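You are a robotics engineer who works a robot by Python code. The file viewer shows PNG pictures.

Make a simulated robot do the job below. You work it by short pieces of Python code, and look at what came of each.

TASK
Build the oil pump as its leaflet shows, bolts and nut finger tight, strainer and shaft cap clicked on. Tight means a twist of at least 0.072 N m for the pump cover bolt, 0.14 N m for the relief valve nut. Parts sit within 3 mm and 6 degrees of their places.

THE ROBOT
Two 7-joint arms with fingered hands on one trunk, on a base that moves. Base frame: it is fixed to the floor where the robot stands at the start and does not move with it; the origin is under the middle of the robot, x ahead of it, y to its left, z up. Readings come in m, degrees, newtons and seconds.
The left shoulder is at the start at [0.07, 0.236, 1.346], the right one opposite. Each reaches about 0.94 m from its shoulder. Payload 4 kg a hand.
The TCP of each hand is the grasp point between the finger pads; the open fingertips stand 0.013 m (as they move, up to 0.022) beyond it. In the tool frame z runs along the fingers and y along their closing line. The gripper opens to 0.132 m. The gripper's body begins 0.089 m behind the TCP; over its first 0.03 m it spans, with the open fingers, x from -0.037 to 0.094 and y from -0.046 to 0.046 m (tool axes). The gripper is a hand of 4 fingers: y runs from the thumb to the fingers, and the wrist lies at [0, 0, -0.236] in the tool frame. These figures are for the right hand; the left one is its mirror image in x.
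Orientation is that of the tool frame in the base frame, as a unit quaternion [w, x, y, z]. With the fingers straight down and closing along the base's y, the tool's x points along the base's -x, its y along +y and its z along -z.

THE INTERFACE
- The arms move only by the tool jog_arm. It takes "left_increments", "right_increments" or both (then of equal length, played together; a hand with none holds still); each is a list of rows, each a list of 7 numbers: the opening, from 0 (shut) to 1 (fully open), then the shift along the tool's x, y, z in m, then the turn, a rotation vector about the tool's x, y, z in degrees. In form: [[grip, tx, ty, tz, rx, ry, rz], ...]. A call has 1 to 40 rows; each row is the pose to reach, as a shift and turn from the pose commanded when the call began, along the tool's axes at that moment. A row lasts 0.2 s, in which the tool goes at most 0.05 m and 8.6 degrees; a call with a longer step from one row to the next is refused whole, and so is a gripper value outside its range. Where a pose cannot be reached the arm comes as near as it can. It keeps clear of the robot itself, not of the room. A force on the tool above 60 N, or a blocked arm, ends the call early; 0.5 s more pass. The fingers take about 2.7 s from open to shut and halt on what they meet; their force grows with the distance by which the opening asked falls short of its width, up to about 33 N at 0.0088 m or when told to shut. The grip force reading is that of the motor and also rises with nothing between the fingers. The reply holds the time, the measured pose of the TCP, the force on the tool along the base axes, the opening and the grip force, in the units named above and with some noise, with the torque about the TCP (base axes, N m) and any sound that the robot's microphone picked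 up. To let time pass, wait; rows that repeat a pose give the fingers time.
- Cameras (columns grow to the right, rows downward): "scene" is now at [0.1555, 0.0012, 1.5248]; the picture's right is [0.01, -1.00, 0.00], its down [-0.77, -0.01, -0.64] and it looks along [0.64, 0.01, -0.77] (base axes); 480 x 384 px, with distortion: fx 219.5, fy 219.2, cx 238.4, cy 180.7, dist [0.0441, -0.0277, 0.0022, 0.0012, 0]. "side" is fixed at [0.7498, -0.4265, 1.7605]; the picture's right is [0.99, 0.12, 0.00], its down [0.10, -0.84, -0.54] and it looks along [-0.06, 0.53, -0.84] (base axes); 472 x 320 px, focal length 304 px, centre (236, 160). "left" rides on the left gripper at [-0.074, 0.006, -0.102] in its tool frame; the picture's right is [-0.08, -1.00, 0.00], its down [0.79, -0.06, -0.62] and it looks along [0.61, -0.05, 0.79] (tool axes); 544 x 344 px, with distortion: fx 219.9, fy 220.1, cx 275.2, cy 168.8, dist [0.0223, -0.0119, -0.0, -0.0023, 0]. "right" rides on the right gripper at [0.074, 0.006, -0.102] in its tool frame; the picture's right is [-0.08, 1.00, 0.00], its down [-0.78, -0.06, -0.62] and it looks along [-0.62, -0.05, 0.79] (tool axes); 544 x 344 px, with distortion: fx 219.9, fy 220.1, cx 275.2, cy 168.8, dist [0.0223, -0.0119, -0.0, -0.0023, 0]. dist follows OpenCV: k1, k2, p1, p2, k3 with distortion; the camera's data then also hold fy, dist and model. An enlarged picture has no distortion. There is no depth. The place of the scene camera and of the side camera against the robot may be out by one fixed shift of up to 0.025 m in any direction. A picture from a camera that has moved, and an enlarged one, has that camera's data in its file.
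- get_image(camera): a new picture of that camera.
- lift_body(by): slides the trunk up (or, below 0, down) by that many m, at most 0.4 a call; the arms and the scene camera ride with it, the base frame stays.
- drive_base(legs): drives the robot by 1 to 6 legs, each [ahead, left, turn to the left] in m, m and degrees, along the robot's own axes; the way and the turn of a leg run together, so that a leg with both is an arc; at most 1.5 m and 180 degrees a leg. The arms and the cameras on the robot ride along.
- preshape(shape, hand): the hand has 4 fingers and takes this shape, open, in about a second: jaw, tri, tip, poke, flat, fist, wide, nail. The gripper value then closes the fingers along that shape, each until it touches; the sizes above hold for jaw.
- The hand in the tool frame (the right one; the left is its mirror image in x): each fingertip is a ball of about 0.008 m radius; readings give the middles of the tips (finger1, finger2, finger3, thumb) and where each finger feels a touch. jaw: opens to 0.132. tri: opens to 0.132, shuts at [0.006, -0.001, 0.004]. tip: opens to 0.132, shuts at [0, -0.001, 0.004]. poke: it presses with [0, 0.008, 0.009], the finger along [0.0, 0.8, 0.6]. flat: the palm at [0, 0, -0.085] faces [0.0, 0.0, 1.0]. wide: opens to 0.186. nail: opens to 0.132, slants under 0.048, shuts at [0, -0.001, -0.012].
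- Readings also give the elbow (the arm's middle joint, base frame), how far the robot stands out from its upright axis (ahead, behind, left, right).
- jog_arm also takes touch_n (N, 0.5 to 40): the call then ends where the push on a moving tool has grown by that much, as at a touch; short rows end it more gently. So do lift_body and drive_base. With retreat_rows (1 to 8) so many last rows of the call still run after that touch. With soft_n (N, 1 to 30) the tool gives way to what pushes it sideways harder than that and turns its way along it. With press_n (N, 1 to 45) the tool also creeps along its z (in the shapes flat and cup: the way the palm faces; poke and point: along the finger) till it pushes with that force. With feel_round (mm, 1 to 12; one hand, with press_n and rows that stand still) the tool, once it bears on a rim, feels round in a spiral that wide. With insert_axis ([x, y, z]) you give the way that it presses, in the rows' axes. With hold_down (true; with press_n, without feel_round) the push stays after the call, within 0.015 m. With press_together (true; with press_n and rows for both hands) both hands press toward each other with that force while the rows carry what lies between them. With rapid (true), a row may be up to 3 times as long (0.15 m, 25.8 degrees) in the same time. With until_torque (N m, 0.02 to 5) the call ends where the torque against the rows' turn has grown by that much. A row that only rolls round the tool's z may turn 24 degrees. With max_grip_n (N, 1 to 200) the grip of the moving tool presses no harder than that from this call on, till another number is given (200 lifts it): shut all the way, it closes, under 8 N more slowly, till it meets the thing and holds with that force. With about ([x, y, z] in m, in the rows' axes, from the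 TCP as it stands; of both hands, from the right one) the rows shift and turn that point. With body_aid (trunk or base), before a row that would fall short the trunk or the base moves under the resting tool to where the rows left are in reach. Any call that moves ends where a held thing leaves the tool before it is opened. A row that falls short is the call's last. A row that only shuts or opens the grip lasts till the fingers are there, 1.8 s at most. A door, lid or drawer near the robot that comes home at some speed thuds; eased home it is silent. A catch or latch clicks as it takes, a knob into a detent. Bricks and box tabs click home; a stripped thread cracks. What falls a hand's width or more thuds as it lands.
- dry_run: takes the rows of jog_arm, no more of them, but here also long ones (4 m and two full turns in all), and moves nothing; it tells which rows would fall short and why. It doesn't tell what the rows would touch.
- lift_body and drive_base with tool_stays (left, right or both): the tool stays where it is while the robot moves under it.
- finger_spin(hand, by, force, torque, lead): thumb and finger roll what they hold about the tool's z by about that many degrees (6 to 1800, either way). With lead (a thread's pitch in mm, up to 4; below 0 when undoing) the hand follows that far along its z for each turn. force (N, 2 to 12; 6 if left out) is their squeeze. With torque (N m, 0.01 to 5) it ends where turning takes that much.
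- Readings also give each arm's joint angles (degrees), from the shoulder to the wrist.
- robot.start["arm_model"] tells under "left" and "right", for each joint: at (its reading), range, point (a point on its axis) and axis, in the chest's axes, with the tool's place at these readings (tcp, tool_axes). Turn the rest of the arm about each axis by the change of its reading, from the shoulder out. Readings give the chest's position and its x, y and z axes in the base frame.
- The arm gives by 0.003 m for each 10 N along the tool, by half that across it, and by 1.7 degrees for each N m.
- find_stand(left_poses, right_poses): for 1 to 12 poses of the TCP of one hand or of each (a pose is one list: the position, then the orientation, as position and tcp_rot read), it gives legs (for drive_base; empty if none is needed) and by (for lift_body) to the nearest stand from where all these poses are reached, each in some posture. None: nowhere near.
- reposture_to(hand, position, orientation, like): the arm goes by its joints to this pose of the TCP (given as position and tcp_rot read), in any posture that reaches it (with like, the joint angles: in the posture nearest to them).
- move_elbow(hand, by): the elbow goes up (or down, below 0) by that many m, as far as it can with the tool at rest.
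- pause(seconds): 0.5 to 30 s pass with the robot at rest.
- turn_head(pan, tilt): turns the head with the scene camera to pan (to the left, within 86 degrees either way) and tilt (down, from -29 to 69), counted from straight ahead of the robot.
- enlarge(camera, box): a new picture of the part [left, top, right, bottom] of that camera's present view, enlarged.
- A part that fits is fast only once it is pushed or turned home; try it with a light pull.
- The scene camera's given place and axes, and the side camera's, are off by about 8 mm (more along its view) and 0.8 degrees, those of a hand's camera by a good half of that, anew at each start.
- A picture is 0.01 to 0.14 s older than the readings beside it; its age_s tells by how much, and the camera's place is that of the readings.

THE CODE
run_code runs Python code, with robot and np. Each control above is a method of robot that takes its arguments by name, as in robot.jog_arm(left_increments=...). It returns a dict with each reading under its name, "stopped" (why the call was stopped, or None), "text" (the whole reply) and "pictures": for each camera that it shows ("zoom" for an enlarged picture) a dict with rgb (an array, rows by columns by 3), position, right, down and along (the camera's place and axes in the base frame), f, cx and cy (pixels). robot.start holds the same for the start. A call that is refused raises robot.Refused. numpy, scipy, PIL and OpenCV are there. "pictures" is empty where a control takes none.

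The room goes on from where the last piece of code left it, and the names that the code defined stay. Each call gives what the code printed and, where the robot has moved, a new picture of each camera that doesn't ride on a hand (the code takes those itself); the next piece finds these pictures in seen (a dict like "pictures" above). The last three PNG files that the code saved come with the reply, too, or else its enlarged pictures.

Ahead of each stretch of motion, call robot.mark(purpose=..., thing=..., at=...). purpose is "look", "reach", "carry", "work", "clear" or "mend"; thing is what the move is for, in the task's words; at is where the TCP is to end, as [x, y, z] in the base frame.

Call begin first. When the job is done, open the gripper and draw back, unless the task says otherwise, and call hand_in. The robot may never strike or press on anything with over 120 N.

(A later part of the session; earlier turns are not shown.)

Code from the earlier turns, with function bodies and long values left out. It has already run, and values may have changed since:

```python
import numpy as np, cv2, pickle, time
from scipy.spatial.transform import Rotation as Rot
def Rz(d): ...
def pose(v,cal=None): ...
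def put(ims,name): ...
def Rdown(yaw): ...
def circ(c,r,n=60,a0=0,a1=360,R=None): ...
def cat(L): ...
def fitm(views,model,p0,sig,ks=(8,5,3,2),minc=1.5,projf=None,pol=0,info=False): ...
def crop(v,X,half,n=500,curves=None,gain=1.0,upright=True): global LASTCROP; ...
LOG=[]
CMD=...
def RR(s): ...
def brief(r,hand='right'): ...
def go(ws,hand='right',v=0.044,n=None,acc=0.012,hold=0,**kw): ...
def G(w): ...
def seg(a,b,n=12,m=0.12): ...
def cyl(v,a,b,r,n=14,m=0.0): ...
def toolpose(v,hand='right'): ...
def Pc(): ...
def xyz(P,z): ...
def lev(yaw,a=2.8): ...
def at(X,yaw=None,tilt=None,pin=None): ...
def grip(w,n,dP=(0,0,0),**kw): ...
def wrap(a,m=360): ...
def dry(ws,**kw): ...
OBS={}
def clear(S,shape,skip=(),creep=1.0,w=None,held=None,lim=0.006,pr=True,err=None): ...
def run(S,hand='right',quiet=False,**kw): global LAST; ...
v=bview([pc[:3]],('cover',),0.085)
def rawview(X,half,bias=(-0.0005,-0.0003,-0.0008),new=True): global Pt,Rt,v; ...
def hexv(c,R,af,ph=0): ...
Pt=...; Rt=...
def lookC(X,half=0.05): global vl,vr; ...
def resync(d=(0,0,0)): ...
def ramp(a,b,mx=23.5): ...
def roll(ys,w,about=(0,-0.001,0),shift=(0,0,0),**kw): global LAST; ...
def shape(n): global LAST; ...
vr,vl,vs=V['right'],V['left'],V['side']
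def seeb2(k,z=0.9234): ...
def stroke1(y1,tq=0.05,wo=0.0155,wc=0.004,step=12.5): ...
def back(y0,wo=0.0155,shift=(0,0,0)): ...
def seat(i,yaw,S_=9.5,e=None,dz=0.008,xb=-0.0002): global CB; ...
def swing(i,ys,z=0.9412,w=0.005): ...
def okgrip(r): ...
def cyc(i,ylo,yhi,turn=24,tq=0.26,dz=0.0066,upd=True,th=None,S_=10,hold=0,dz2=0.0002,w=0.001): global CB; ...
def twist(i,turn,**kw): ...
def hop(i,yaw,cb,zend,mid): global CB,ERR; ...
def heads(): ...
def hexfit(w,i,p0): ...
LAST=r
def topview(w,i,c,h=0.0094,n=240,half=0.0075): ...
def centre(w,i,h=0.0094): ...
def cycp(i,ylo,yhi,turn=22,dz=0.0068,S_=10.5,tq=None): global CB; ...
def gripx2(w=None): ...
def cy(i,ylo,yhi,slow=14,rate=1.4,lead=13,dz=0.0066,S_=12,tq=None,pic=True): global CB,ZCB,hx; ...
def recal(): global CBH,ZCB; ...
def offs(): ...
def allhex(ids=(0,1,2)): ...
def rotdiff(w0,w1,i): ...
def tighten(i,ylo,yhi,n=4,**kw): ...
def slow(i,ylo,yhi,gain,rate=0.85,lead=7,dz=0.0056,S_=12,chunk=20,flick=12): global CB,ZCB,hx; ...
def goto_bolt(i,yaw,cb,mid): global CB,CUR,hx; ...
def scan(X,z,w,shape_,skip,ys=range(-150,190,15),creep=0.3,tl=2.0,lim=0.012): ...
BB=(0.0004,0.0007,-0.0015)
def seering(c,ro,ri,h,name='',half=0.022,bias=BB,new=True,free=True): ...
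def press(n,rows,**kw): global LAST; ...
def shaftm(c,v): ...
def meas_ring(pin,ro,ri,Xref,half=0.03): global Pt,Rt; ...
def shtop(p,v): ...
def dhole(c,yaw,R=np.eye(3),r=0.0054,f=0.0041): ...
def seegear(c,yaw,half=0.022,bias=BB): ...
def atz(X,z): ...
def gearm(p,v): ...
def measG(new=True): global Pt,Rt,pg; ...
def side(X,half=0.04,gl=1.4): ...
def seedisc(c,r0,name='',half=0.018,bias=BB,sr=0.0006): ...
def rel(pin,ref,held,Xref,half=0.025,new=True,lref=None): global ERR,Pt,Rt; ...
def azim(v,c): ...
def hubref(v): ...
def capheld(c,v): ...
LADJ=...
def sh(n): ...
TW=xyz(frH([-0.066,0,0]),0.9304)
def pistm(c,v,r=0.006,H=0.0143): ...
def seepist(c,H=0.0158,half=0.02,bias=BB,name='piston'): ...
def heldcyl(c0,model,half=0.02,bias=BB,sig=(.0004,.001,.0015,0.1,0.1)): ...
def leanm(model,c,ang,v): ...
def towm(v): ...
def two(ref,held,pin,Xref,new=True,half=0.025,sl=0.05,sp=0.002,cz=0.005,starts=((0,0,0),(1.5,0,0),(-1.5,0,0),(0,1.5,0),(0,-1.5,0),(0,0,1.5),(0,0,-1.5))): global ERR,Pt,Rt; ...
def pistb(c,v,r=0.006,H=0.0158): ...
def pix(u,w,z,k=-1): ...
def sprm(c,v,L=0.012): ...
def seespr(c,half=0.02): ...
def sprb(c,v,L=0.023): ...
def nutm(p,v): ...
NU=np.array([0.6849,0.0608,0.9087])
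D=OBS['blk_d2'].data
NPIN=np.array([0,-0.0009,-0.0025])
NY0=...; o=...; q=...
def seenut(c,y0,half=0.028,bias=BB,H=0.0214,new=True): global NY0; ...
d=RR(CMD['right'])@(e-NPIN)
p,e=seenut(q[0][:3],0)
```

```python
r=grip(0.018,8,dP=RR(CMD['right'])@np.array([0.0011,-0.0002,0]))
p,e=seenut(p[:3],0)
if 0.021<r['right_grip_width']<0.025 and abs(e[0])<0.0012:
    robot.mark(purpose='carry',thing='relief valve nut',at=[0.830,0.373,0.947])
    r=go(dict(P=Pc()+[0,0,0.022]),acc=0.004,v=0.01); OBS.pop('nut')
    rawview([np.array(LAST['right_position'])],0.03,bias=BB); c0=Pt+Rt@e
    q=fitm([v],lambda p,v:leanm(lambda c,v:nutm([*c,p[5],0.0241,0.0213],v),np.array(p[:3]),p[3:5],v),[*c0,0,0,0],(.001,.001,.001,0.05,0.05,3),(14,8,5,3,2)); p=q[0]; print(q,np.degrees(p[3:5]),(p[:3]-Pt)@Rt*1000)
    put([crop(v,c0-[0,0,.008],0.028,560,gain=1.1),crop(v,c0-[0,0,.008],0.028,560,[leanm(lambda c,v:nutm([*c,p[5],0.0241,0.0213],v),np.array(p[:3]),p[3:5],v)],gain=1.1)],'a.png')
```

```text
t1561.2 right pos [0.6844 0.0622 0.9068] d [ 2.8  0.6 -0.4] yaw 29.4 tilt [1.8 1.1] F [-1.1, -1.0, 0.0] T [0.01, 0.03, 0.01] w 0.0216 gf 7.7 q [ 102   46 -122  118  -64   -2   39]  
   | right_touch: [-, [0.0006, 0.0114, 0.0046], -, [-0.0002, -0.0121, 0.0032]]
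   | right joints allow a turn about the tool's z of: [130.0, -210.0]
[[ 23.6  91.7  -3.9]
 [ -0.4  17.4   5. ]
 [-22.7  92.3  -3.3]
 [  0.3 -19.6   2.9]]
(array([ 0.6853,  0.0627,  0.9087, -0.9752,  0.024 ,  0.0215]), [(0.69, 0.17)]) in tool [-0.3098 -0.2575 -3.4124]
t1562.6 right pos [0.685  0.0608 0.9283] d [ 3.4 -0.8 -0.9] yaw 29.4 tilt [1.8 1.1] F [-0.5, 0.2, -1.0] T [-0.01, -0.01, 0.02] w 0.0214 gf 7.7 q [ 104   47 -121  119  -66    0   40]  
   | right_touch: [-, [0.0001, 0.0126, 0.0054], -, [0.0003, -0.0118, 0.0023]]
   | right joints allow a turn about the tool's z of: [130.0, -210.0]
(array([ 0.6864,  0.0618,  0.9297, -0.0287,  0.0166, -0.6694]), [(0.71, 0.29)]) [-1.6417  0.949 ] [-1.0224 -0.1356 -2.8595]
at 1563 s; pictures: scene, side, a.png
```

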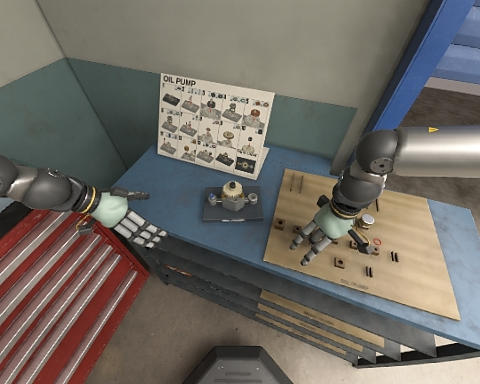

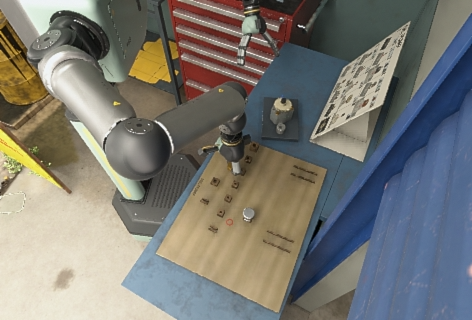

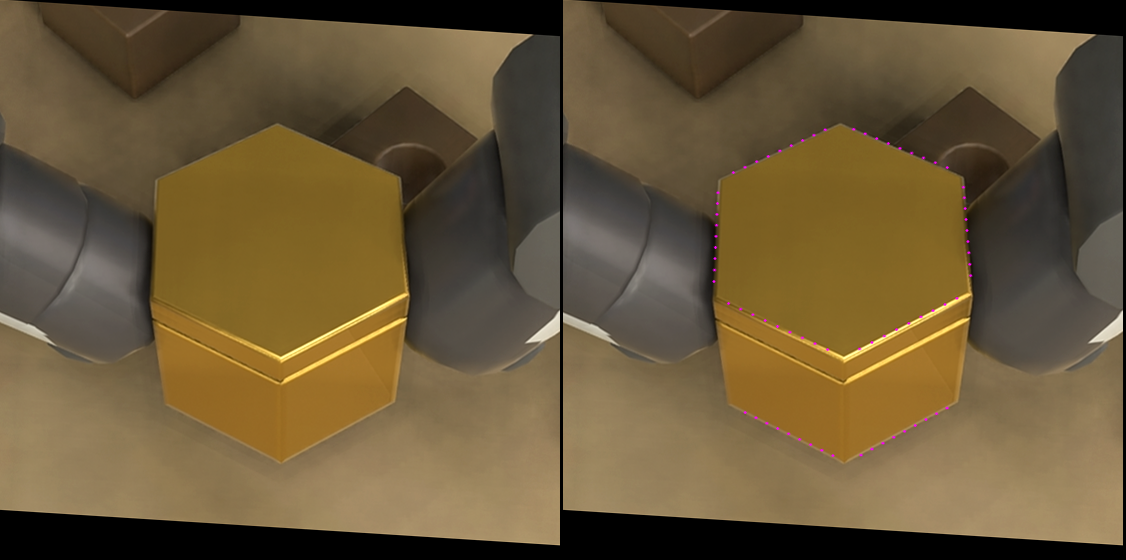

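```python
tl=lev(120,3.0); Rn=RR(dict(yaw=120,tilt=tl)); NB=np.array([-0.0004,-0.0002,-0.003])+Rn.T@np.array([0,0,-0.0213]); print(NB)
ERR=np.array([0.002,0.0,-0.0012]); Pe=at(xyz(TW,0.9435),120,tl,NB)
ws=[dict(P=[0.71,0.13,1.00],yaw=65,tilt=lev(65,3),b=0.06),dict(P=[0.775,0.33,1.035],yaw=116,tilt=lev(116,3),b=0.04),dict(P=xyz(Pe,1.015)+[-0.004,0.003,0],yaw=120,tilt=tl,b=0.025),dict(P=Pe)]
S=dry(ws,v=0.04,acc=0.008); heldN=np.array([[0.014*np.cos(a),0.014*np.sin(a),z] for a in np.linspace(0,6.28,13) for z in (0.0185,0.008)])
o=clear(S,'tip',skip=('gask2','midplate'),creep=1.0,lim=0.015,held=heldN,w=0.022)
def nutb(c,v,H=0.0213):
    ny=CMD['right']['yaw']-30+NYO; Vb=hexv(c+[0,0,.0003],Rz(ny),0.0241); Vt=Vb+[0,0,H-0.0006]; a=azim(v,c); L=[]
    for k in range(6):
        f=np.cos(np.radians(60*k+60+ny-a))
        if f>0.35: L.append(seg(Vb[k],Vb[k+1],9,.12))
        if v['cam']=='right' or f>0.35: L.append(seg(Vt[k],Vt[k+1],7,.12))
        if v['cam']=='left' and np.cos(np.radians(60*k+30+ny-a))>-0.3: L.append(seg(Vb[k],Vb[k]+[0,0,0.009],5,.12))
    return cat(L)
def towm2(v):
    a=azim(v,TW); Z=lambda z:xyz(TW,z)
    if v['cam']=='right': return cat([circ(Z(0.9215),0.014,30,a-80,a+80),cyl(v,Z(0.908),Z(0.917),0.014,8)])
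    return cat([cyl(v,Z(0.910),Z(0.9205),0.014,8),circ(Z(0.9223),0.009,14,a-60,a+60),circ(Z(0.9215),0.014,20,a-70,a+70),cyl(v,Z(0.923),Z(0.929),0.009,6)])
NYO=0
if min([d for (k,n),(d,i) in o.items() if k not in('tower','sprP','blk_d2','blk_b1')]+[1])>0.005:
    r=run(S); c,ln=two(towm2,nutb,NB,TW,sl=0.04,half=0.032,cz=0.012)
```

```text
[-0.0004 -0.0013  0.0183]
19 every row is in reach
clearance: sprP/held 8.5 @19.0, tower/held 12.7 @19.0, bB/finger 12.8 @19.0, sprP/thumb 13.2 @19.0, blk_d2/held 13.9 @0.2, covr/finger 14.3 @19.0 | rows 19
t1567.6 right pos [0.829  0.3727 0.9648] d [ 1.2 -0.   1.8] yaw 119.8 tilt [-1.4  2.2] F [-0.1, -0.1, -0.4] T [-0.01, 0.0, 0.0] w 0.0214 gf 8.5 q [ 104  -16 -128   56  -63   36  -44]  
   | right_touch: [-, [-0.0002, 0.0123, 0.0056], -, [0.0002, -0.0124, 0.0026]]
   | right joints allow a turn about the tool's z of: [230.0, -150.0]
ref [(array([0.3, 0.1, 0.4]), [(0.85, 0.16)]), (array([ 0.8, -0.3,  0.2]), [(0.69, 0.08)])] fit [(0.53, 0.4), (0.51, 0.32)] | held - ref [-0.56  0.26 14.44] lean [-1.5 -0.4] in tool [ 0. -1. 18.]
at 1568 s; pictures: scene, side, a.png
```

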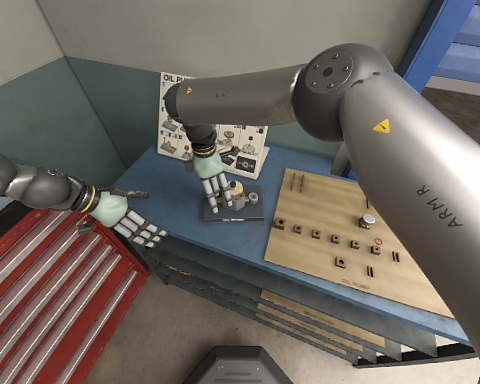

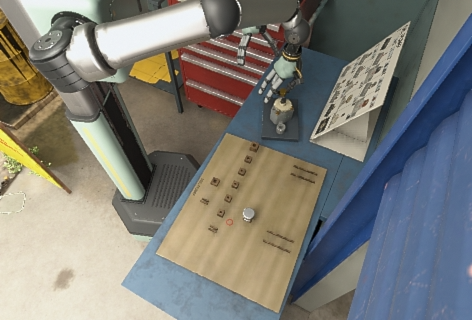

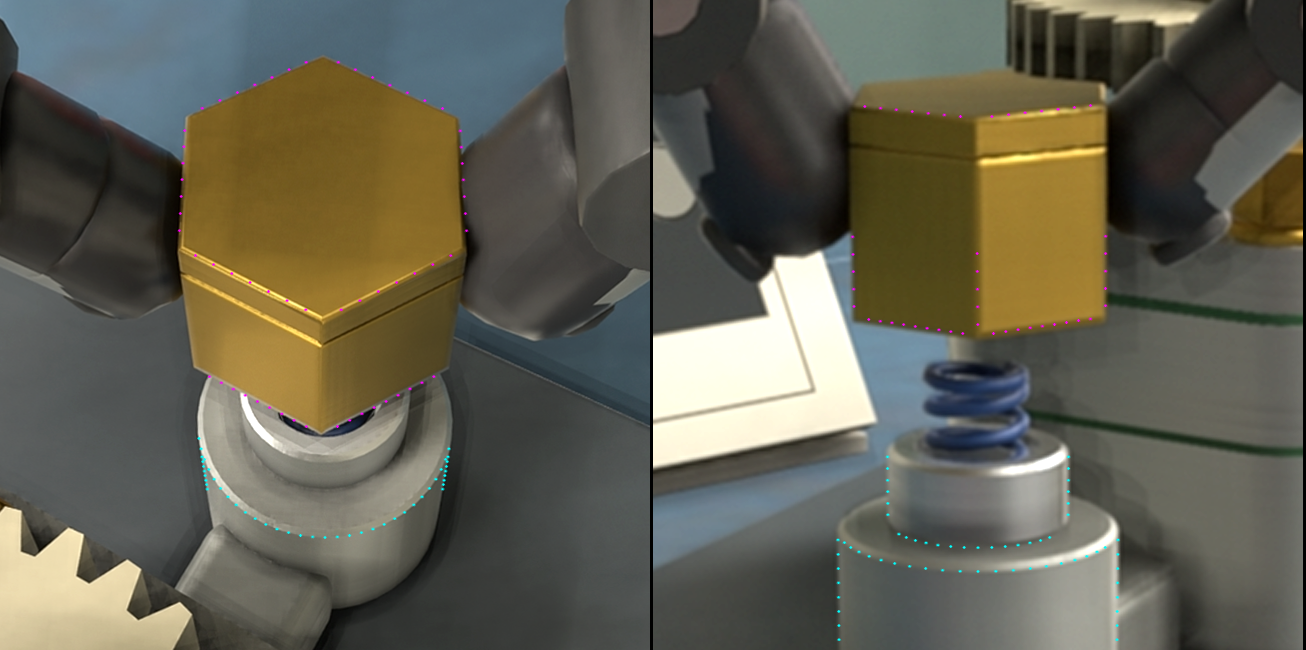

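```python
NB=np.array([0,-0.001,0.018])
r=go(dict(P=Pc()+[0.0004,-0.0002,-0.0128]),acc=0.002,v=0.005)
def towm3(v):
    a=azim(v,TW); Z=lambda z:xyz(TW,z)
    if v['cam']=='right': return cat([circ(Z(0.9215),0.014,24,a-55,a+55),cyl(v,Z(0.902),Z(0.909),0.014,6)])
    return towm2(v)
c,ln=two(towm3,nutb,NB,TW,sl=0.04,half=0.03,cz=0.005)
```

```text
t1568.9 right pos [0.8303 0.3719 0.9512] d [ 2.1 -0.6  1. ] yaw 119.9 tilt [-1.3  2.3] F [-0.3, -0.8, -0.8] T [0.01, 0.01, -0.02] w 0.0214 gf 8.3 q [ 103  -16 -128   56  -62   35  -44]  
   | right_touch: [-, [-0.0006, 0.0121, 0.0052], -, [-0.0007, -0.0109, 0.0034]]
   | right joints allow a turn about the tool's z of: [230.0, -140.0]
ref [(array([ 1.3, -0.2,  0.2]), [(0.94, 0.13)]), (array([0.1, 0.8, 1.6]), [(0.53, 0.17)])] fit [(0.73, 0.15), (0.55, 0.33)] | held - ref [-0.4   0.15  0.01] lean [-2.1 -0.4] in tool [-0.4 -1.1 19. ]
at 1569 s; pictures: scene, side, a.png
```

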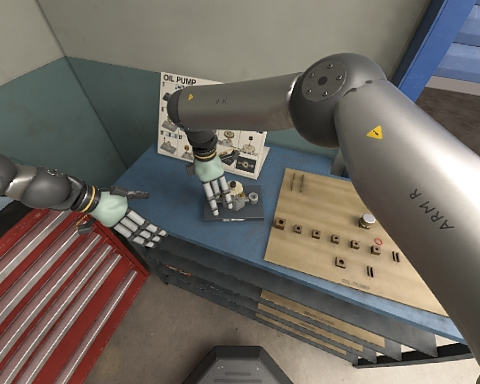

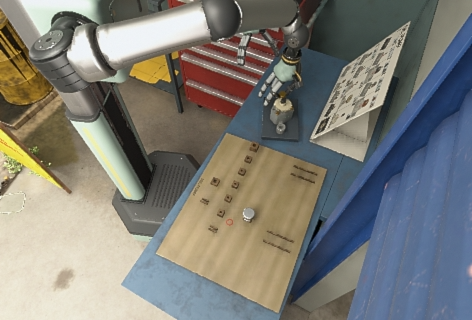

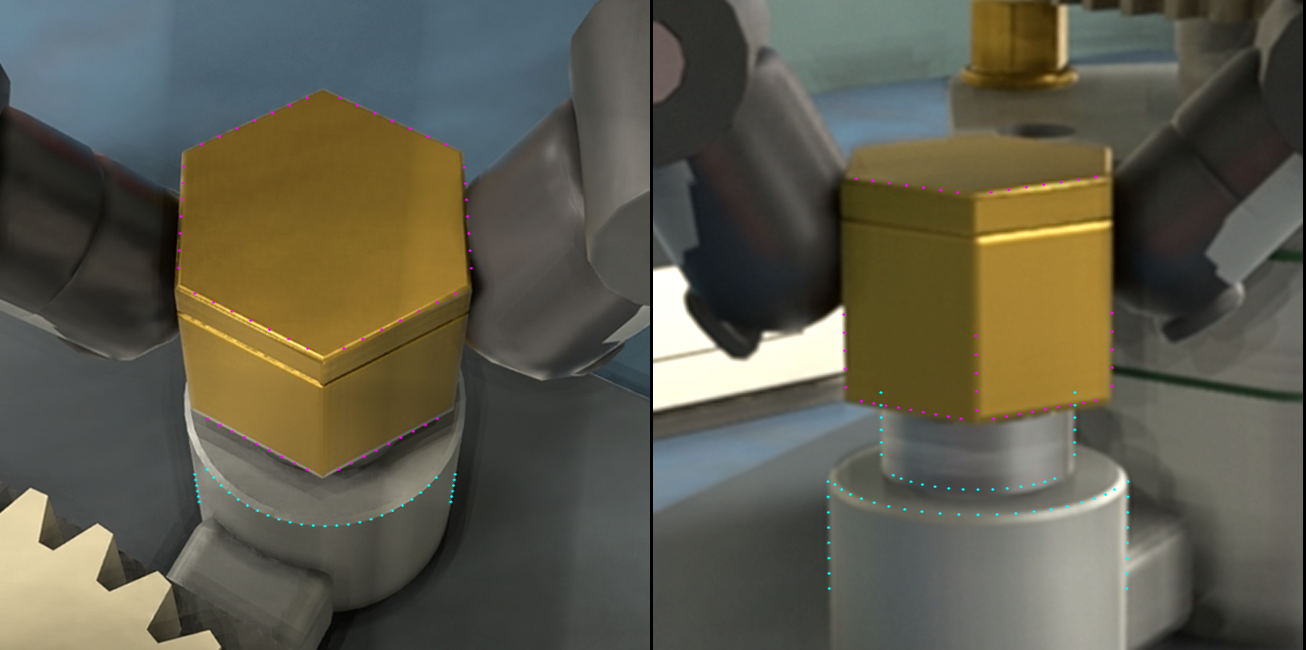

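```python
s=CMD['right']; S=[dict(s,P=s['P']+np.array([0.0002,-0.0001,-d])) for d in np.arange(1,9)*0.0007]
r=run(S,touch_n=2.5)
c,ln=two(towm3,nutb,NB,TW,sl=0.04,half=0.03,cz=0.005)
```

```text
t1570.3 right pos [0.8295 0.3717 0.948 ] d [ 1.1 -0.7 -0. ] yaw 120.0 tilt [-1.4  2.5] F [-0.8, 0.3, -0.3] T [0.0, -0.01, 0.02] w 0.0216 gf 8.0 q [ 100  -16 -125   52  -67   32  -49] STOP: stopped in row 4 (right hand): the force on the tool changed by as much as was asked; the commanded pose now lies on the row's line, as far along as the tool got
   | right_touch: [-, [0.0002, 0.0127, 0.0048], -, [-0.0002, -0.0122, 0.0028]]
   | right joints allow a turn about the tool's z of: [230.0, -140.0]
   | stopped in row 4 (right hand): the force on the tool changed by as much as was asked; the commanded pose now lies on the row's line, as far along as the tool got
ref [(array([-0.1, -0.5,  0.2]), [(0.89, 0.17)]), (array([0.4, 0.1, 0.9]), [(0.48, 0.27)])] fit [(0.67, 0.21), (0.53, 0.34)] | held - ref [ 0.09 -0.18 -2.73] lean [-1.7 -0.4] in tool [-0.1 -0.8 18.5]
at 1570 s; pictures: scene, side, a.png
```

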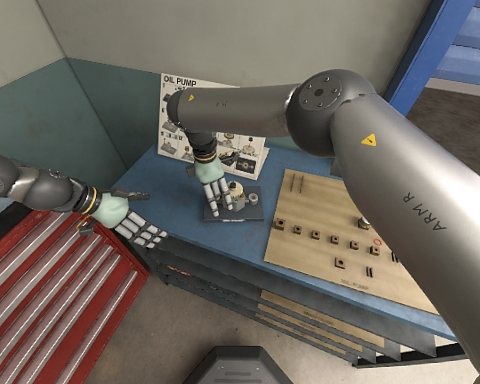

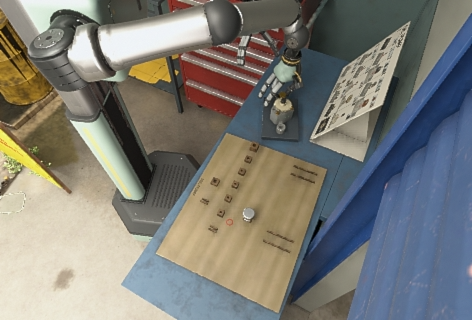

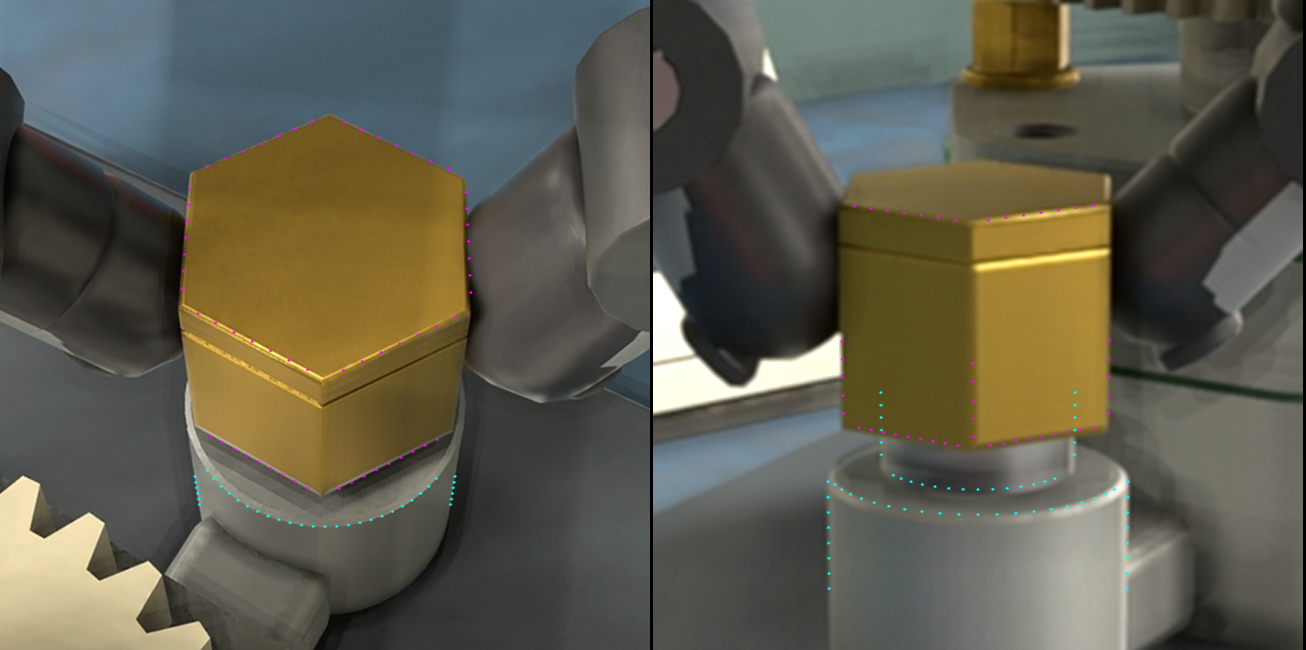

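```python
robot.mark(purpose='work',thing='relief valve nut',at=[0.830,0.373,0.945])
s=CMD['right']; cen=np.array([0,-0.0004,0.004]); C0=s['P']+RR(s)@cen
S=[]
for f in np.arange(1,9)/8:
    y=120-60*f; t=lev(y,3.0*(1-f)+0.5*f); S.append(dict(P=C0-RR(dict(yaw=y,tilt=t))@cen,yaw=y,tilt=t,g=s['g']))
o=clear(S,'tip',skip=('gask2','midplate','tower','sprP'),creep=1.0,lim=0.015,w=0.022)
z0=LAST['right_position'][2]
r=run(S,press_n=2.5,until_torque=0.15); 
if not r['stopped']: CMD['right']['P'][2]+=r['right_position'][2]-z0
c,ln=two(towm3,nutb,NB,TW,sl=0.03,half=0.03,cz=0.005)
```

```text
clearance: covr/thumb 8.0 @8.0, covr/finger 9.4 @0.2, bB/finger 9.7 @0.2, gearP/idle 12.5 @0.2, dowels/thumb 13.1 @8.0, gearP/thumb 13.6 @8.0 | rows 8
t1572.3 right pos [0.8291 0.3719 0.9475] d [ 0.8 -0.8 -0.5] yaw 60.0 tilt [0.2 0.1] F [-2.1, -1.5, 0.6] T [0.0, 0.03, 0.01] w 0.0222 gf 8.2 q [  94  -11 -109   53  -76   15    5]  
   | right_touch: [-, [-0.0001, 0.0112, 0.0053], -, [0.0007, -0.0121, 0.0027]]
   | right joints allow a turn about the tool's z of: [170.0, -210.0]
ref [(array([ 0.1, -0.6, -0.2]), [(0.89, 0.13)]), (array([ 0.9, -0.6,  0.5]), [(0.39, 0.22)])] fit [(0.53, 0.29), (0.4, 0.37)] | held - ref [ 0.45 -0.06 -3.23] lean [-1.8 -0.8] in tool [-0.2 -0.9 18.9]
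at 1572 s; pictures: scene, side, a.png
```

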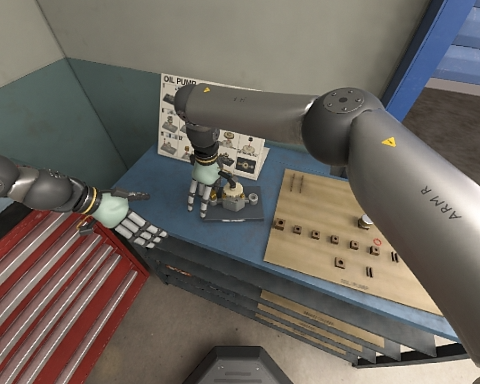

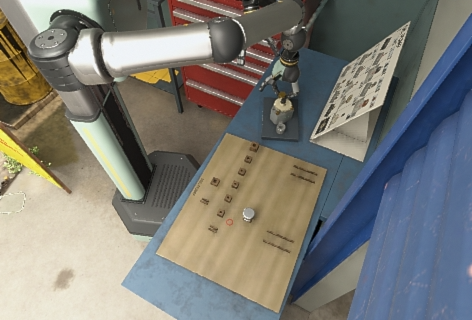

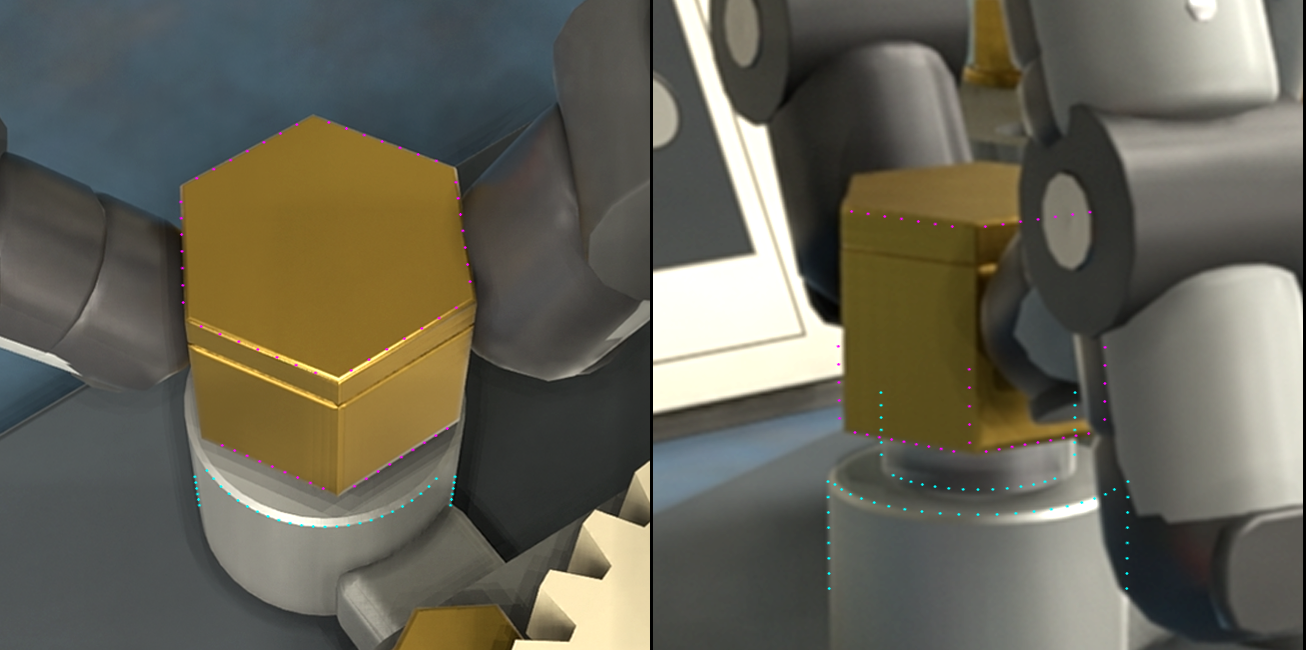

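```python
def nstrokes(n,y0=120,y1=60,wo=0.033,wc=0.019,shift=(0,0,0),dz=0.0,about=(0,-0.0007,0),**kw):
    """n clockwise strokes; ends open at y0"""
    global LAST
    s=CMD['right']; ys=s['yaw']; R0=RR(s); t=R0.T@np.asarray(shift,float); rows=[]
    if s['g']<G(wo)-1e-4: rows+=[[G(wo),0,0,0,0,0,0]]
    y=ys
    if np.linalg.norm(shift)>0: y=ys+np.clip(y0-ys,-8,8); rows+=[[G(wo),*t,0,0,ys-y]]
    if abs(y-y0)>0.5: rows+=[[G(wo),*t,0,0,ys-a] for a in ramp(y,y0)]
    for k in range(n):
        rows+=[[G(wc),*t,0,0,ys-y0]]+[[G(wc),*t,0,0,ys-a] for a in ramp(y0,y1)]+[[G(wo),*t,0,0,ys-y1]]+[[G(wo),*t,0,0,ys-a] for a in ramp(y1,y0)]
    r=robot.jog_arm(right_increments=[[float(x) for x in q] for q in rows],about=list(about),**kw); LAST=r
    c=s['P']+R0@about+R0@t
    if r['stopped']: print('STOPPED'); resync()
    else:
        Rn=R0@Rz(ys-y0); CMD['right']=dict(P=c-Rn@about,yaw=y0,tilt=np.degrees(Rot.from_matrix(Rn@Rdown(y0).T).as_rotvec()),g=G(wo))
    LOG.append(('right',dict(CMD['right']),r)); brief(r); return r
def nutfix(p,v,H=0.0213):
    c=xyz(TW,p[0]); ny=p[1]; Vb=hexv(c+[0,0,.0003],Rz(ny),0.0241); Vt=Vb+[0,0,H-0.0006]; a=azim(v,c); L=[]
    for k in range(6):
        f=np.cos(np.radians(60*k+60+NY0-a))
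        if f>0.35: L.append(seg(Vb[k],Vb[k+1],9,.12))
        if v['cam']=='right' or f>0.35: L.append(seg(Vt[k],Vt[k+1],9,.12))
    return cat(L)
def nutstate(z0,y0=None,half=0.03):
    global NY0,Pt,Rt
    lookC(TW,0.04); vr['adj']=np.zeros(6); vr['adj'][:3]=np.array(LAST['right_position'])+[0.0006,0.0008,-0.0016]-toolpose(vr)[0]; vl['adj']=LADJ+np.array([-.0006,0.0002,-.0004,0,0,0])
    q=max((fitm([vl],lambda p,v:(lambda M:(M[0]+p,M[1]))(towm4(v)),[0,0,dz],(.0005,.0005,.0005),ks=(8,6,4,3,2)) for dz in (0,.0005,-.0005)),key=lambda x:x[1][0][0]); vl['adj'][:3]-=q[0]
    y0=(CMD['right']['yaw']-30)%60 if y0 is None else y0; best=None
    for NY0 in (y0,y0+15,y0-15,y0+30):
        for d in ((0,0),(.0012,0),(-.0012,0),(0,.0012),(0,-.0012)):
            b=fitm([vr],lambda p,v:(lambda M:(M[0]+[p[2],p[3],0],M[1]))(nutfix(p,v)),[z0,NY0,*d],(0,8,.002,.002),(20,12,6,4,3,2))
            if best is None or b[1][0][0]>best[0][1][0][0]: best=(b,NY0)
    b,NY0=best; ny=b[0][1]; NY0=ny
    zl=max((fitm([vl],nutfix,[z0+dz,ny],(.002,0),(12,6,4,3,2)) for dz in (0,.001,-.001,-.002)),key=lambda x:x[1][0][0]); z=zl[0][0]
    b=fitm([vr],lambda p,v:(lambda M:(M[0]+[p[2],p[3],0],M[1]))(nutfix(p,v)),[z0,ny,*b[0][2:]],(0,3,.002,.002),(6,4,3,2))
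    Pt,Rt=toolpose(vr); C=pose(vr)[0]; T=xyz(TW,z0+0.0213)+[b[0][2],b[0][3],0]; e=(T-Pt)@Rt
    print('left reg',q[1],'nut bottom z %.5f'%z,zl[1],'normals %.1f'%(b[0][1]%60),'vs pads %.1f'%wrap(b[0][1]-CMD['right']['yaw']-90,60),b[1],'top in tool',np.round(e*1000,2))
    M=nutfix(b[0],vr); put([crop(vr,xyz(TW,0.935),half,600,[(M[0]+[b[0][2],b[0][3],0],M[1])],gain=1.1),crop(vl,xyz(TW,0.933),half*0.8,650,[nutfix(zl[0],vl),towm4(vl)],gain=1.5)],'a.png'); return z,b[0][1]%60,e
def towm4(v):
    a=azim(v,TW); Z=lambda z:xyz(TW,z); return cat([cyl(v,Z(0.910),Z(0.9205),0.014,10),circ(Z(0.9215),0.014,24,a-70,a+70)])
r=nstrokes(4,shift=(-0.0003,-0.0002,-0.0005),max_grip_n=7)
z,ny,e=nutstate(0.926)
```

```text
t1588.0 right pos [0.8287 0.3716 0.9439] d [ 0.7 -0.2 -3.1] yaw 120.3 tilt [0.  0.3] F [-0.2, 0.1, -0.7] T [0.01, -0.01, -0.02] w 0.0323 gf 0.0 q [ 100  -13 -123   58  -64   27  -45]  
   | right joints allow a turn about the tool's z of: [230.0, -150.0]
left reg [(0.66, 0.21)] nut bottom z 0.92568 [(0.61, 0.24)] normals 36.0 vs pads 6.0 [(0.4, 0.5)] top in tool [-0.14 -0.6  -5.  ]
at 1588 s; pictures: scene, side, a.png
```

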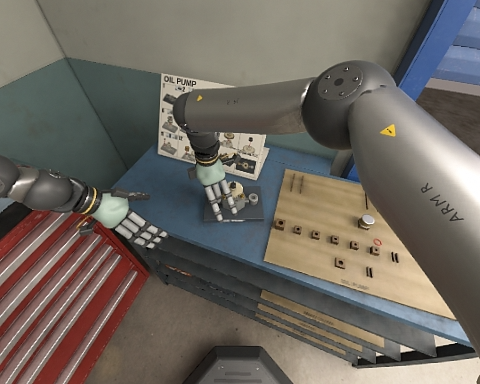

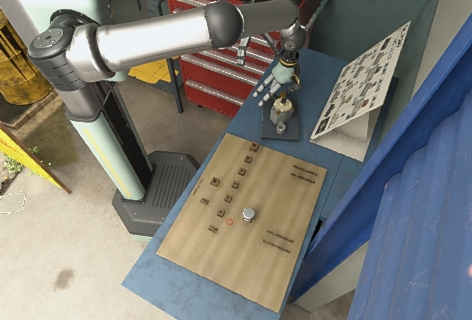

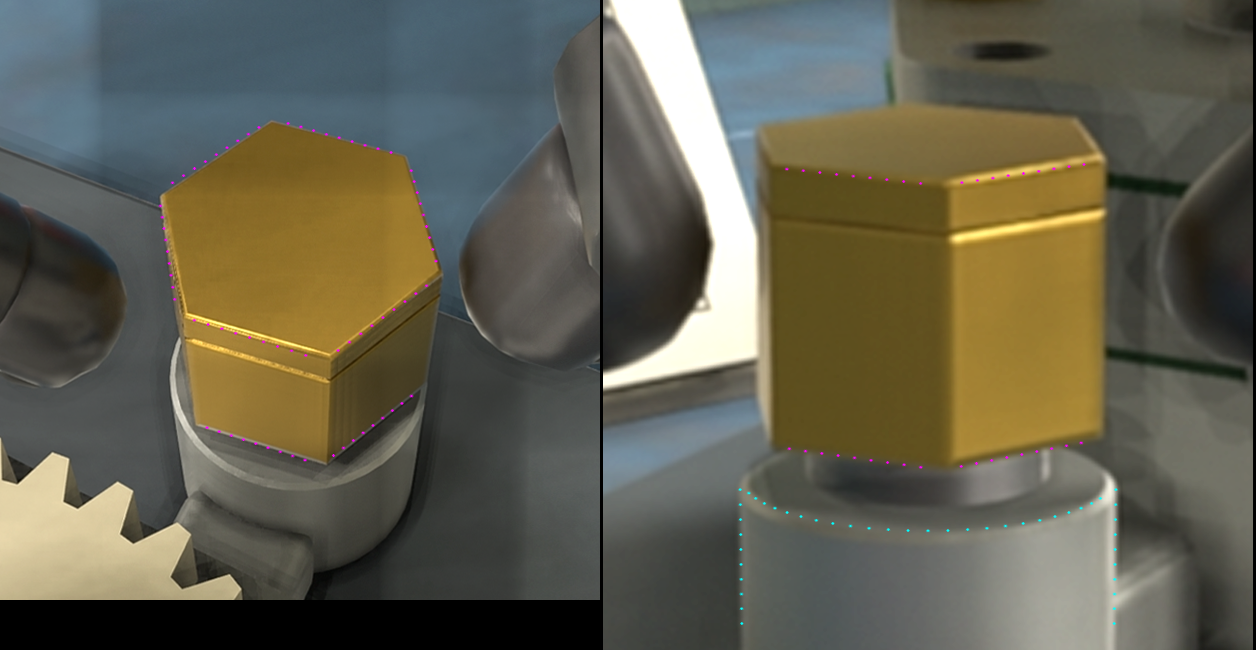

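```python
r=nstrokes(5)
z,ny,e=nutstate(0.9245)
```

```text
t1604.3 right pos [0.8297 0.3726 0.9478] d [1.7 0.8 0.8] yaw 120.3 tilt [-0.1  0.5] F [-0.1, -0.3, 0.1] T [0.02, -0.01, -0.01] w 0.0329 gf 0.1 q [ 101  -13 -124   58  -63   28  -45]  
   | right joints allow a turn about the tool's z of: [230.0, -150.0]
left reg [(0.68, 0.3)] nut bottom z 0.92085 [(0.61, 0.38)] normals 42.0 vs pads 12.0 [(0.49, 0.33)] top in tool [-2.57 -0.73  0.41]
at 1604 s; pictures: scene, side, a.png
```

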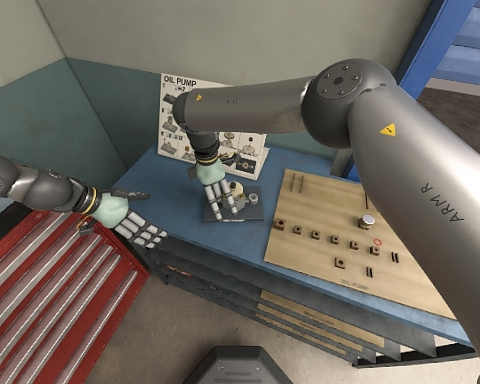

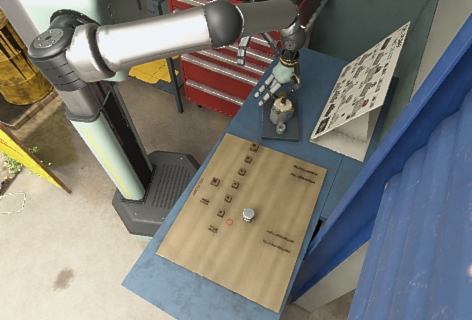

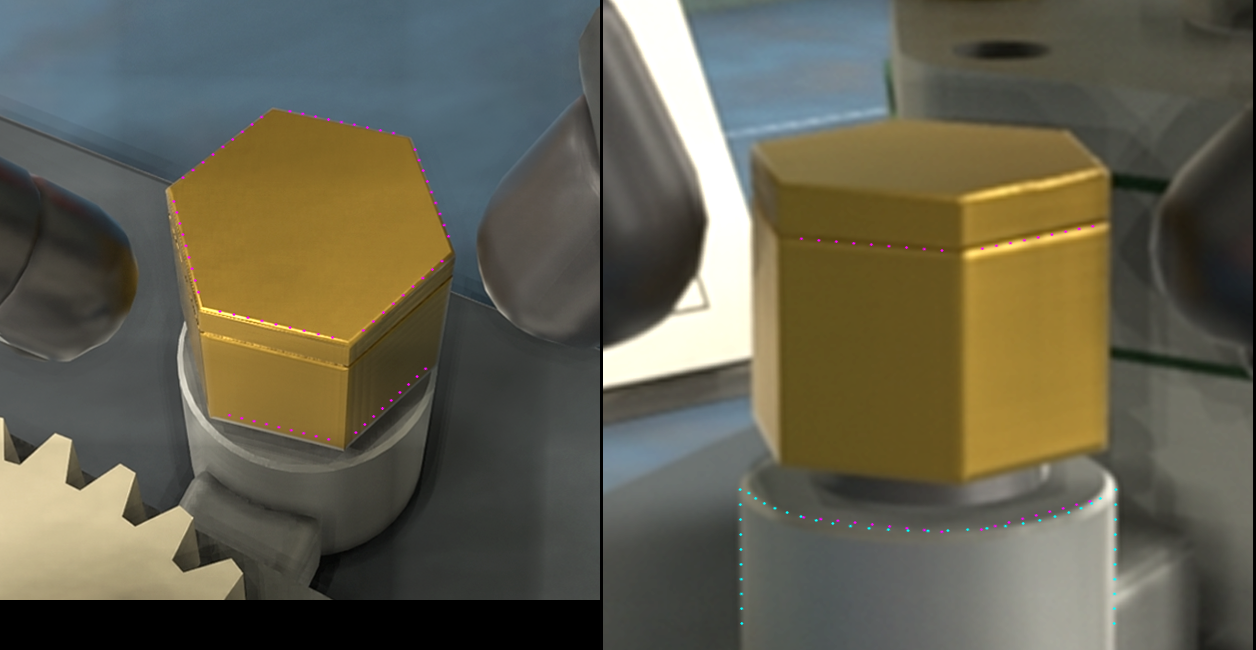

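```python
def nutstate(z0,y0=None,half=0.03,new=True):
    global NY0,Pt,Rt
    if new: lookC(TW,0.04)
    vr['adj']=np.zeros(6); vr['adj'][:3]=np.array(LAST['right_position'])+[0.0006,0.0008,-0.0016]-toolpose(vr)[0]; vl['adj']=LADJ+np.array([-.0006,0.0002,-.0004,0,0,0])
    q=max((fitm([vl],lambda p,v:(lambda M:(M[0]+p,M[1]))(towm4(v)),[0,0,dz],(.0005,.0005,.0005),ks=(8,6,4,3,2)) for dz in (0,.0005,-.0005)),key=lambda x:x[1][0][0]); vl['adj'][:3]-=q[0]
    y0=(CMD['right']['yaw']-30)%60 if y0 is None else y0; best=None
    mr=lambda p,v:(lambda M:(M[0]+[p[2],p[3],p[4]],M[1]))(nutfix(p,v))
    for NY0 in (y0,y0+15,y0-15,y0+30):
        for d in ((0,0),(.0012,0),(-.0012,0),(0,.0012),(0,-.0012)):
            b=fitm([vr],mr,[z0,NY0,*d,0],(0,8,.002,.002,.002),(20,12,6,4,3,2))
            if best is None or b[1][0][0]>best[0][1][0][0]: best=(b,NY0)
    b,NY0=best; ny=b[0][1]; NY0=ny
    zl=max((fitm([vl],nutfix,[z0+dz,ny],(.001,0),(8,6,4,3,2)) for dz in (0,.0006,-.0006)),key=lambda x:x[1][0][0]); z=zl[0][0]
    b=fitm([vr],mr,[z0,ny,*b[0][2:]],(0,3,.002,.002,.002),(6,4,3,2))
    Pt,Rt=toolpose(vr); T=xyz(TW,z0+0.0213)+b[0][2:]; e=(T-Pt)@Rt
    print('left reg',q[1],'nut bottom z %.5f'%z,zl[1],'normals %.1f'%(b[0][1]%60),'vs pads %.1f'%wrap(b[0][1]-CMD['right']['yaw']-90,60),b[1],'top in tool',np.round(e*1000,2))
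    put([crop(vr,xyz(TW,0.935),half,600,[mr(b[0],vr)],gain=1.1),crop(vl,xyz(TW,0.933),half*0.8,650,[nutfix(zl[0],vl),towm4(vl)],gain=1.5)],'a.png'); return z,b[0][1]%60,e
z,ny,e=nutstate(0.9245,new=False)
r=nstrokes(4,shift=(-0.0003,0.0005,-0.0016))
z,ny,e=nutstate(0.9236)
```

```text
left reg [(0.68, 0.3)] nut bottom z 0.92448 [(0.58, 0.33)] normals 41.5 vs pads 11.5 [(0.64, 0.26)] top in tool [-0.61 -0.51 -1.86]
t1617.8 right pos [0.8282 0.3728 0.9442] d [ 0.5  0.5 -1.2] yaw 120.3 tilt [-0.1  0.3] F [-0.1, 0.2, 0.0] T [0.01, -0.02, -0.01] w 0.0325 gf 0.0 q [ 102  -14 -125   60  -61   29  -43]  
   | right joints allow a turn about the tool's z of: [230.0, -150.0]
left reg [(0.73, 0.23)] nut bottom z 0.92360 [(0.78, 0.21)] normals 42.3 vs pads 12.3 [(0.64, 0.2)] top in tool [ 1.28 -1.07 -2.71]
at 1618 s; pictures: scene, side, a.png
```

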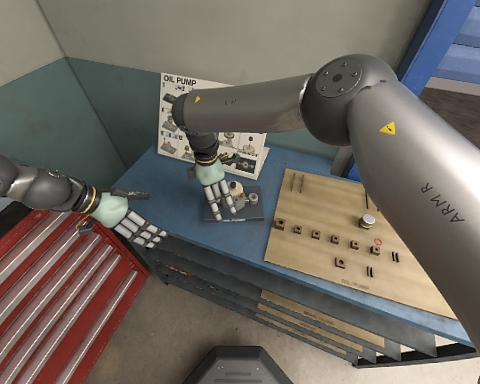

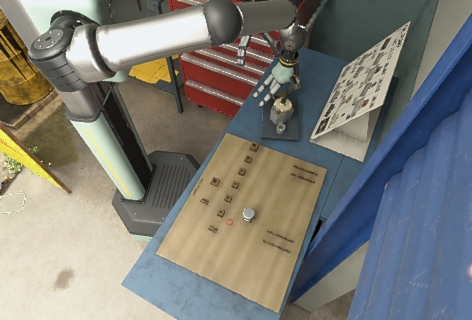

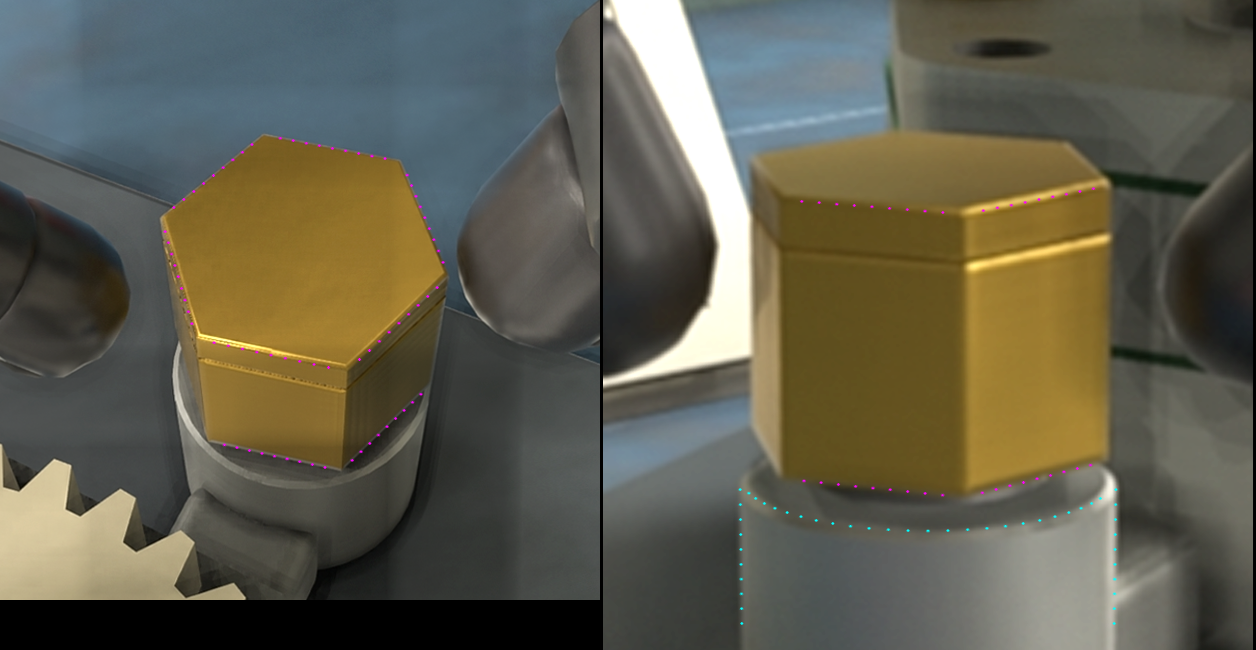

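```python
r=nstrokes(3,shift=(0.0003,-0.0004,-0.0007))
z,ny,e=nutstate(0.9229)
```

```text
t1628.2 right pos [0.8284 0.3716 0.9431] d [ 0.4 -0.3 -1.6] yaw 120.2 tilt [0.3 0.3] F [-0.1, 0.3, 0.3] T [0.0, 0.04, 0.01] w 0.0325 gf 0.0 q [ 101  -13 -125   59  -62   28  -44]  
   | right joints allow a turn about the tool's z of: [230.0, -150.0]
left reg [(0.84, 0.22)] nut bottom z 0.92338 [(0.47, 0.34)] normals 40.2 vs pads 10.2 [(0.65, 0.27)] top in tool [ 0.72  0.09 -3.28]
at 1628 s; pictures: scene, side, a.png
```

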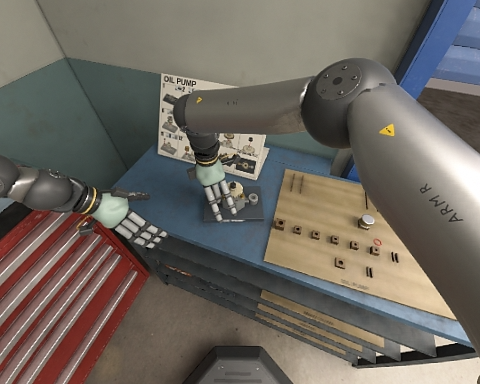

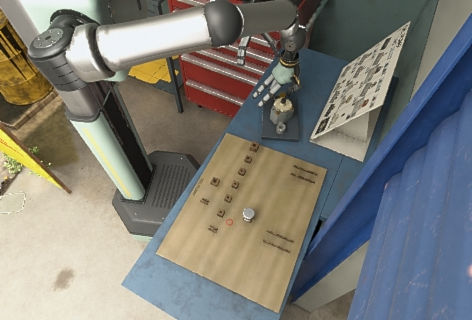

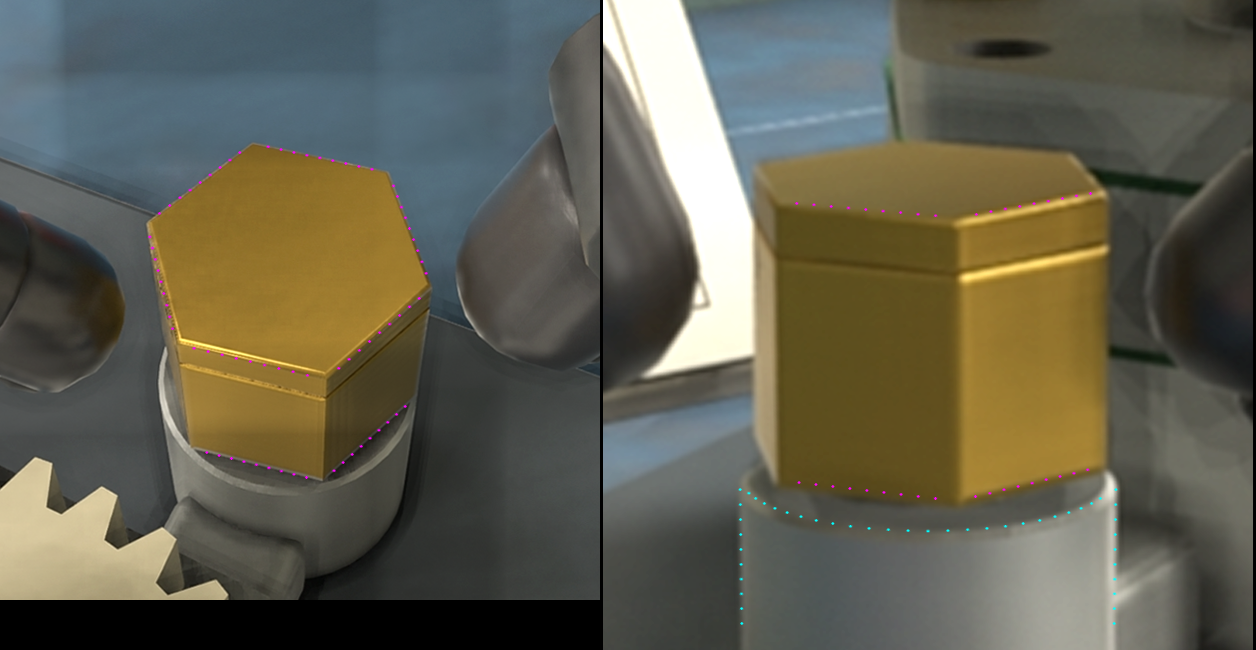

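```python
print(CMD['right'], LAST['time_s'])
AB=(0,-0.0004,0)
def nstroke(tq,y1=60,wc=0.016,gn=12,step=12):
    y0=CMD['right']['yaw']; ys=[y0]+ramp(y0,y1,step)+[y1]
    return roll(ys,wc,about=AB,until_torque=tq,max_grip_n=gn)
def nback(y0=120,wo=0.033):
    y=CMD['right']['yaw']; return roll([y]+ramp(y,y0),wo,about=AB)
for k in range(3):
    r=nstroke(0.10)
    if r['stopped'] or abs(r['right_ft_torque'][2])>0.06: break
    nback()
z,ny,e=nutstate(0.9224)
```

```text
{'P': array([0.828 , 0.3719, 0.9447]), 'yaw': 120, 'tilt': array([ 0.25 ,  0.433, -0.   ]), 'g': 0.25} 1628.2
t1630.7 right pos [0.8284 0.3714 0.9428] d [ 0.4 -0.9 -1.9] yaw 59.8 tilt [0.3 0.2] F [0.7, -1.3, -0.3] T [-0.02, 0.0, 0.01] w 0.0219 gf 12.6 q [  94  -11 -112   54  -73   17    7]  
   | right_touch: [-, [-0.0002, 0.0119, 0.004], -, [0.0008, -0.0131, 0.0024]]
   | right joints allow a turn about the tool's z of: [170.0, -210.0]
t1632.8 right pos [0.8285 0.3713 0.9436] d [ 0.5 -0.6 -1.1] yaw 120.3 tilt [0.1 0.5] F [-0.4, 0.5, -0.7] T [-0.02, 0.01, 0.01] w 0.0325 gf 0.1 q [ 100  -13 -124   58  -62   28  -45]  
   | right joints allow a turn about the tool's z of: [230.0, -150.0]
t1635.8 right pos [0.8298 0.3724 0.942 ] d [ 1.8  0.1 -2.7] yaw 60.2 tilt [0.1 0.6] F [0.3, -2.0, 0.1] T [-0.03, -0.03, 0.02] w 0.0224 gf 11.8 q [  94  -12 -111   52  -74   16    6]  
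   | right_touch: [-, [-0.0002, 0.0125, 0.0032], -, [0.0017, -0.013, 0.0027]]
   | right joints allow a turn about the tool's z of: [170.0, -210.0]
t1638.6 right pos [0.8289 0.3718 0.9443] d [ 0.9 -0.1 -0.4] yaw 120.0 tilt [0.2 0. ] F [-0.9, 0.3, 0.6] T [-0.03, -0.01, 0.03] w 0.0333 gf 0.0 q [ 100  -13 -124   59  -62   27  -44]  
   | right joints allow a turn about the tool's z of: [230.0, -150.0]
t1641.7 right pos [0.8289 0.3722 0.9444] d [ 0.9 -0.1 -0.3] yaw 60.4 tilt [0.1 0.3] F [1.0, -1.2, -2.6] T [0.03, 0.04, 0.0] w 0.0211 gf 11.6 q [  94  -12 -111   53  -74   16    6]  
   | right_touch: [-, [-0.0013, 0.0119, 0.0055], -, [0.0005, -0.0122, 0.0028]]
   | right joints allow a turn about the tool's z of: [170.0, -210.0]
t1644.7 right pos [0.8295 0.3722 0.9434] d [ 1.5  0.3 -1.3] yaw 120.0 tilt [0.  0.5] F [0.6, 0.2, 0.0] T [-0.02, 0.01, -0.01] w 0.0325 gf 0.1 q [ 100  -13 -125   59  -62   28  -44]  
   | right joints allow a turn about the tool's z of: [230.0, -150.0]
left reg [(0.64, 0.23)] nut bottom z 0.92259 [(0.5, 0.29)] normals 38.0 vs pads 8.0 [(0.64, 0.17)] top in tool [-0.71 -0.82 -3.  ]
at 1645 s; pictures: scene, side, a.png
```

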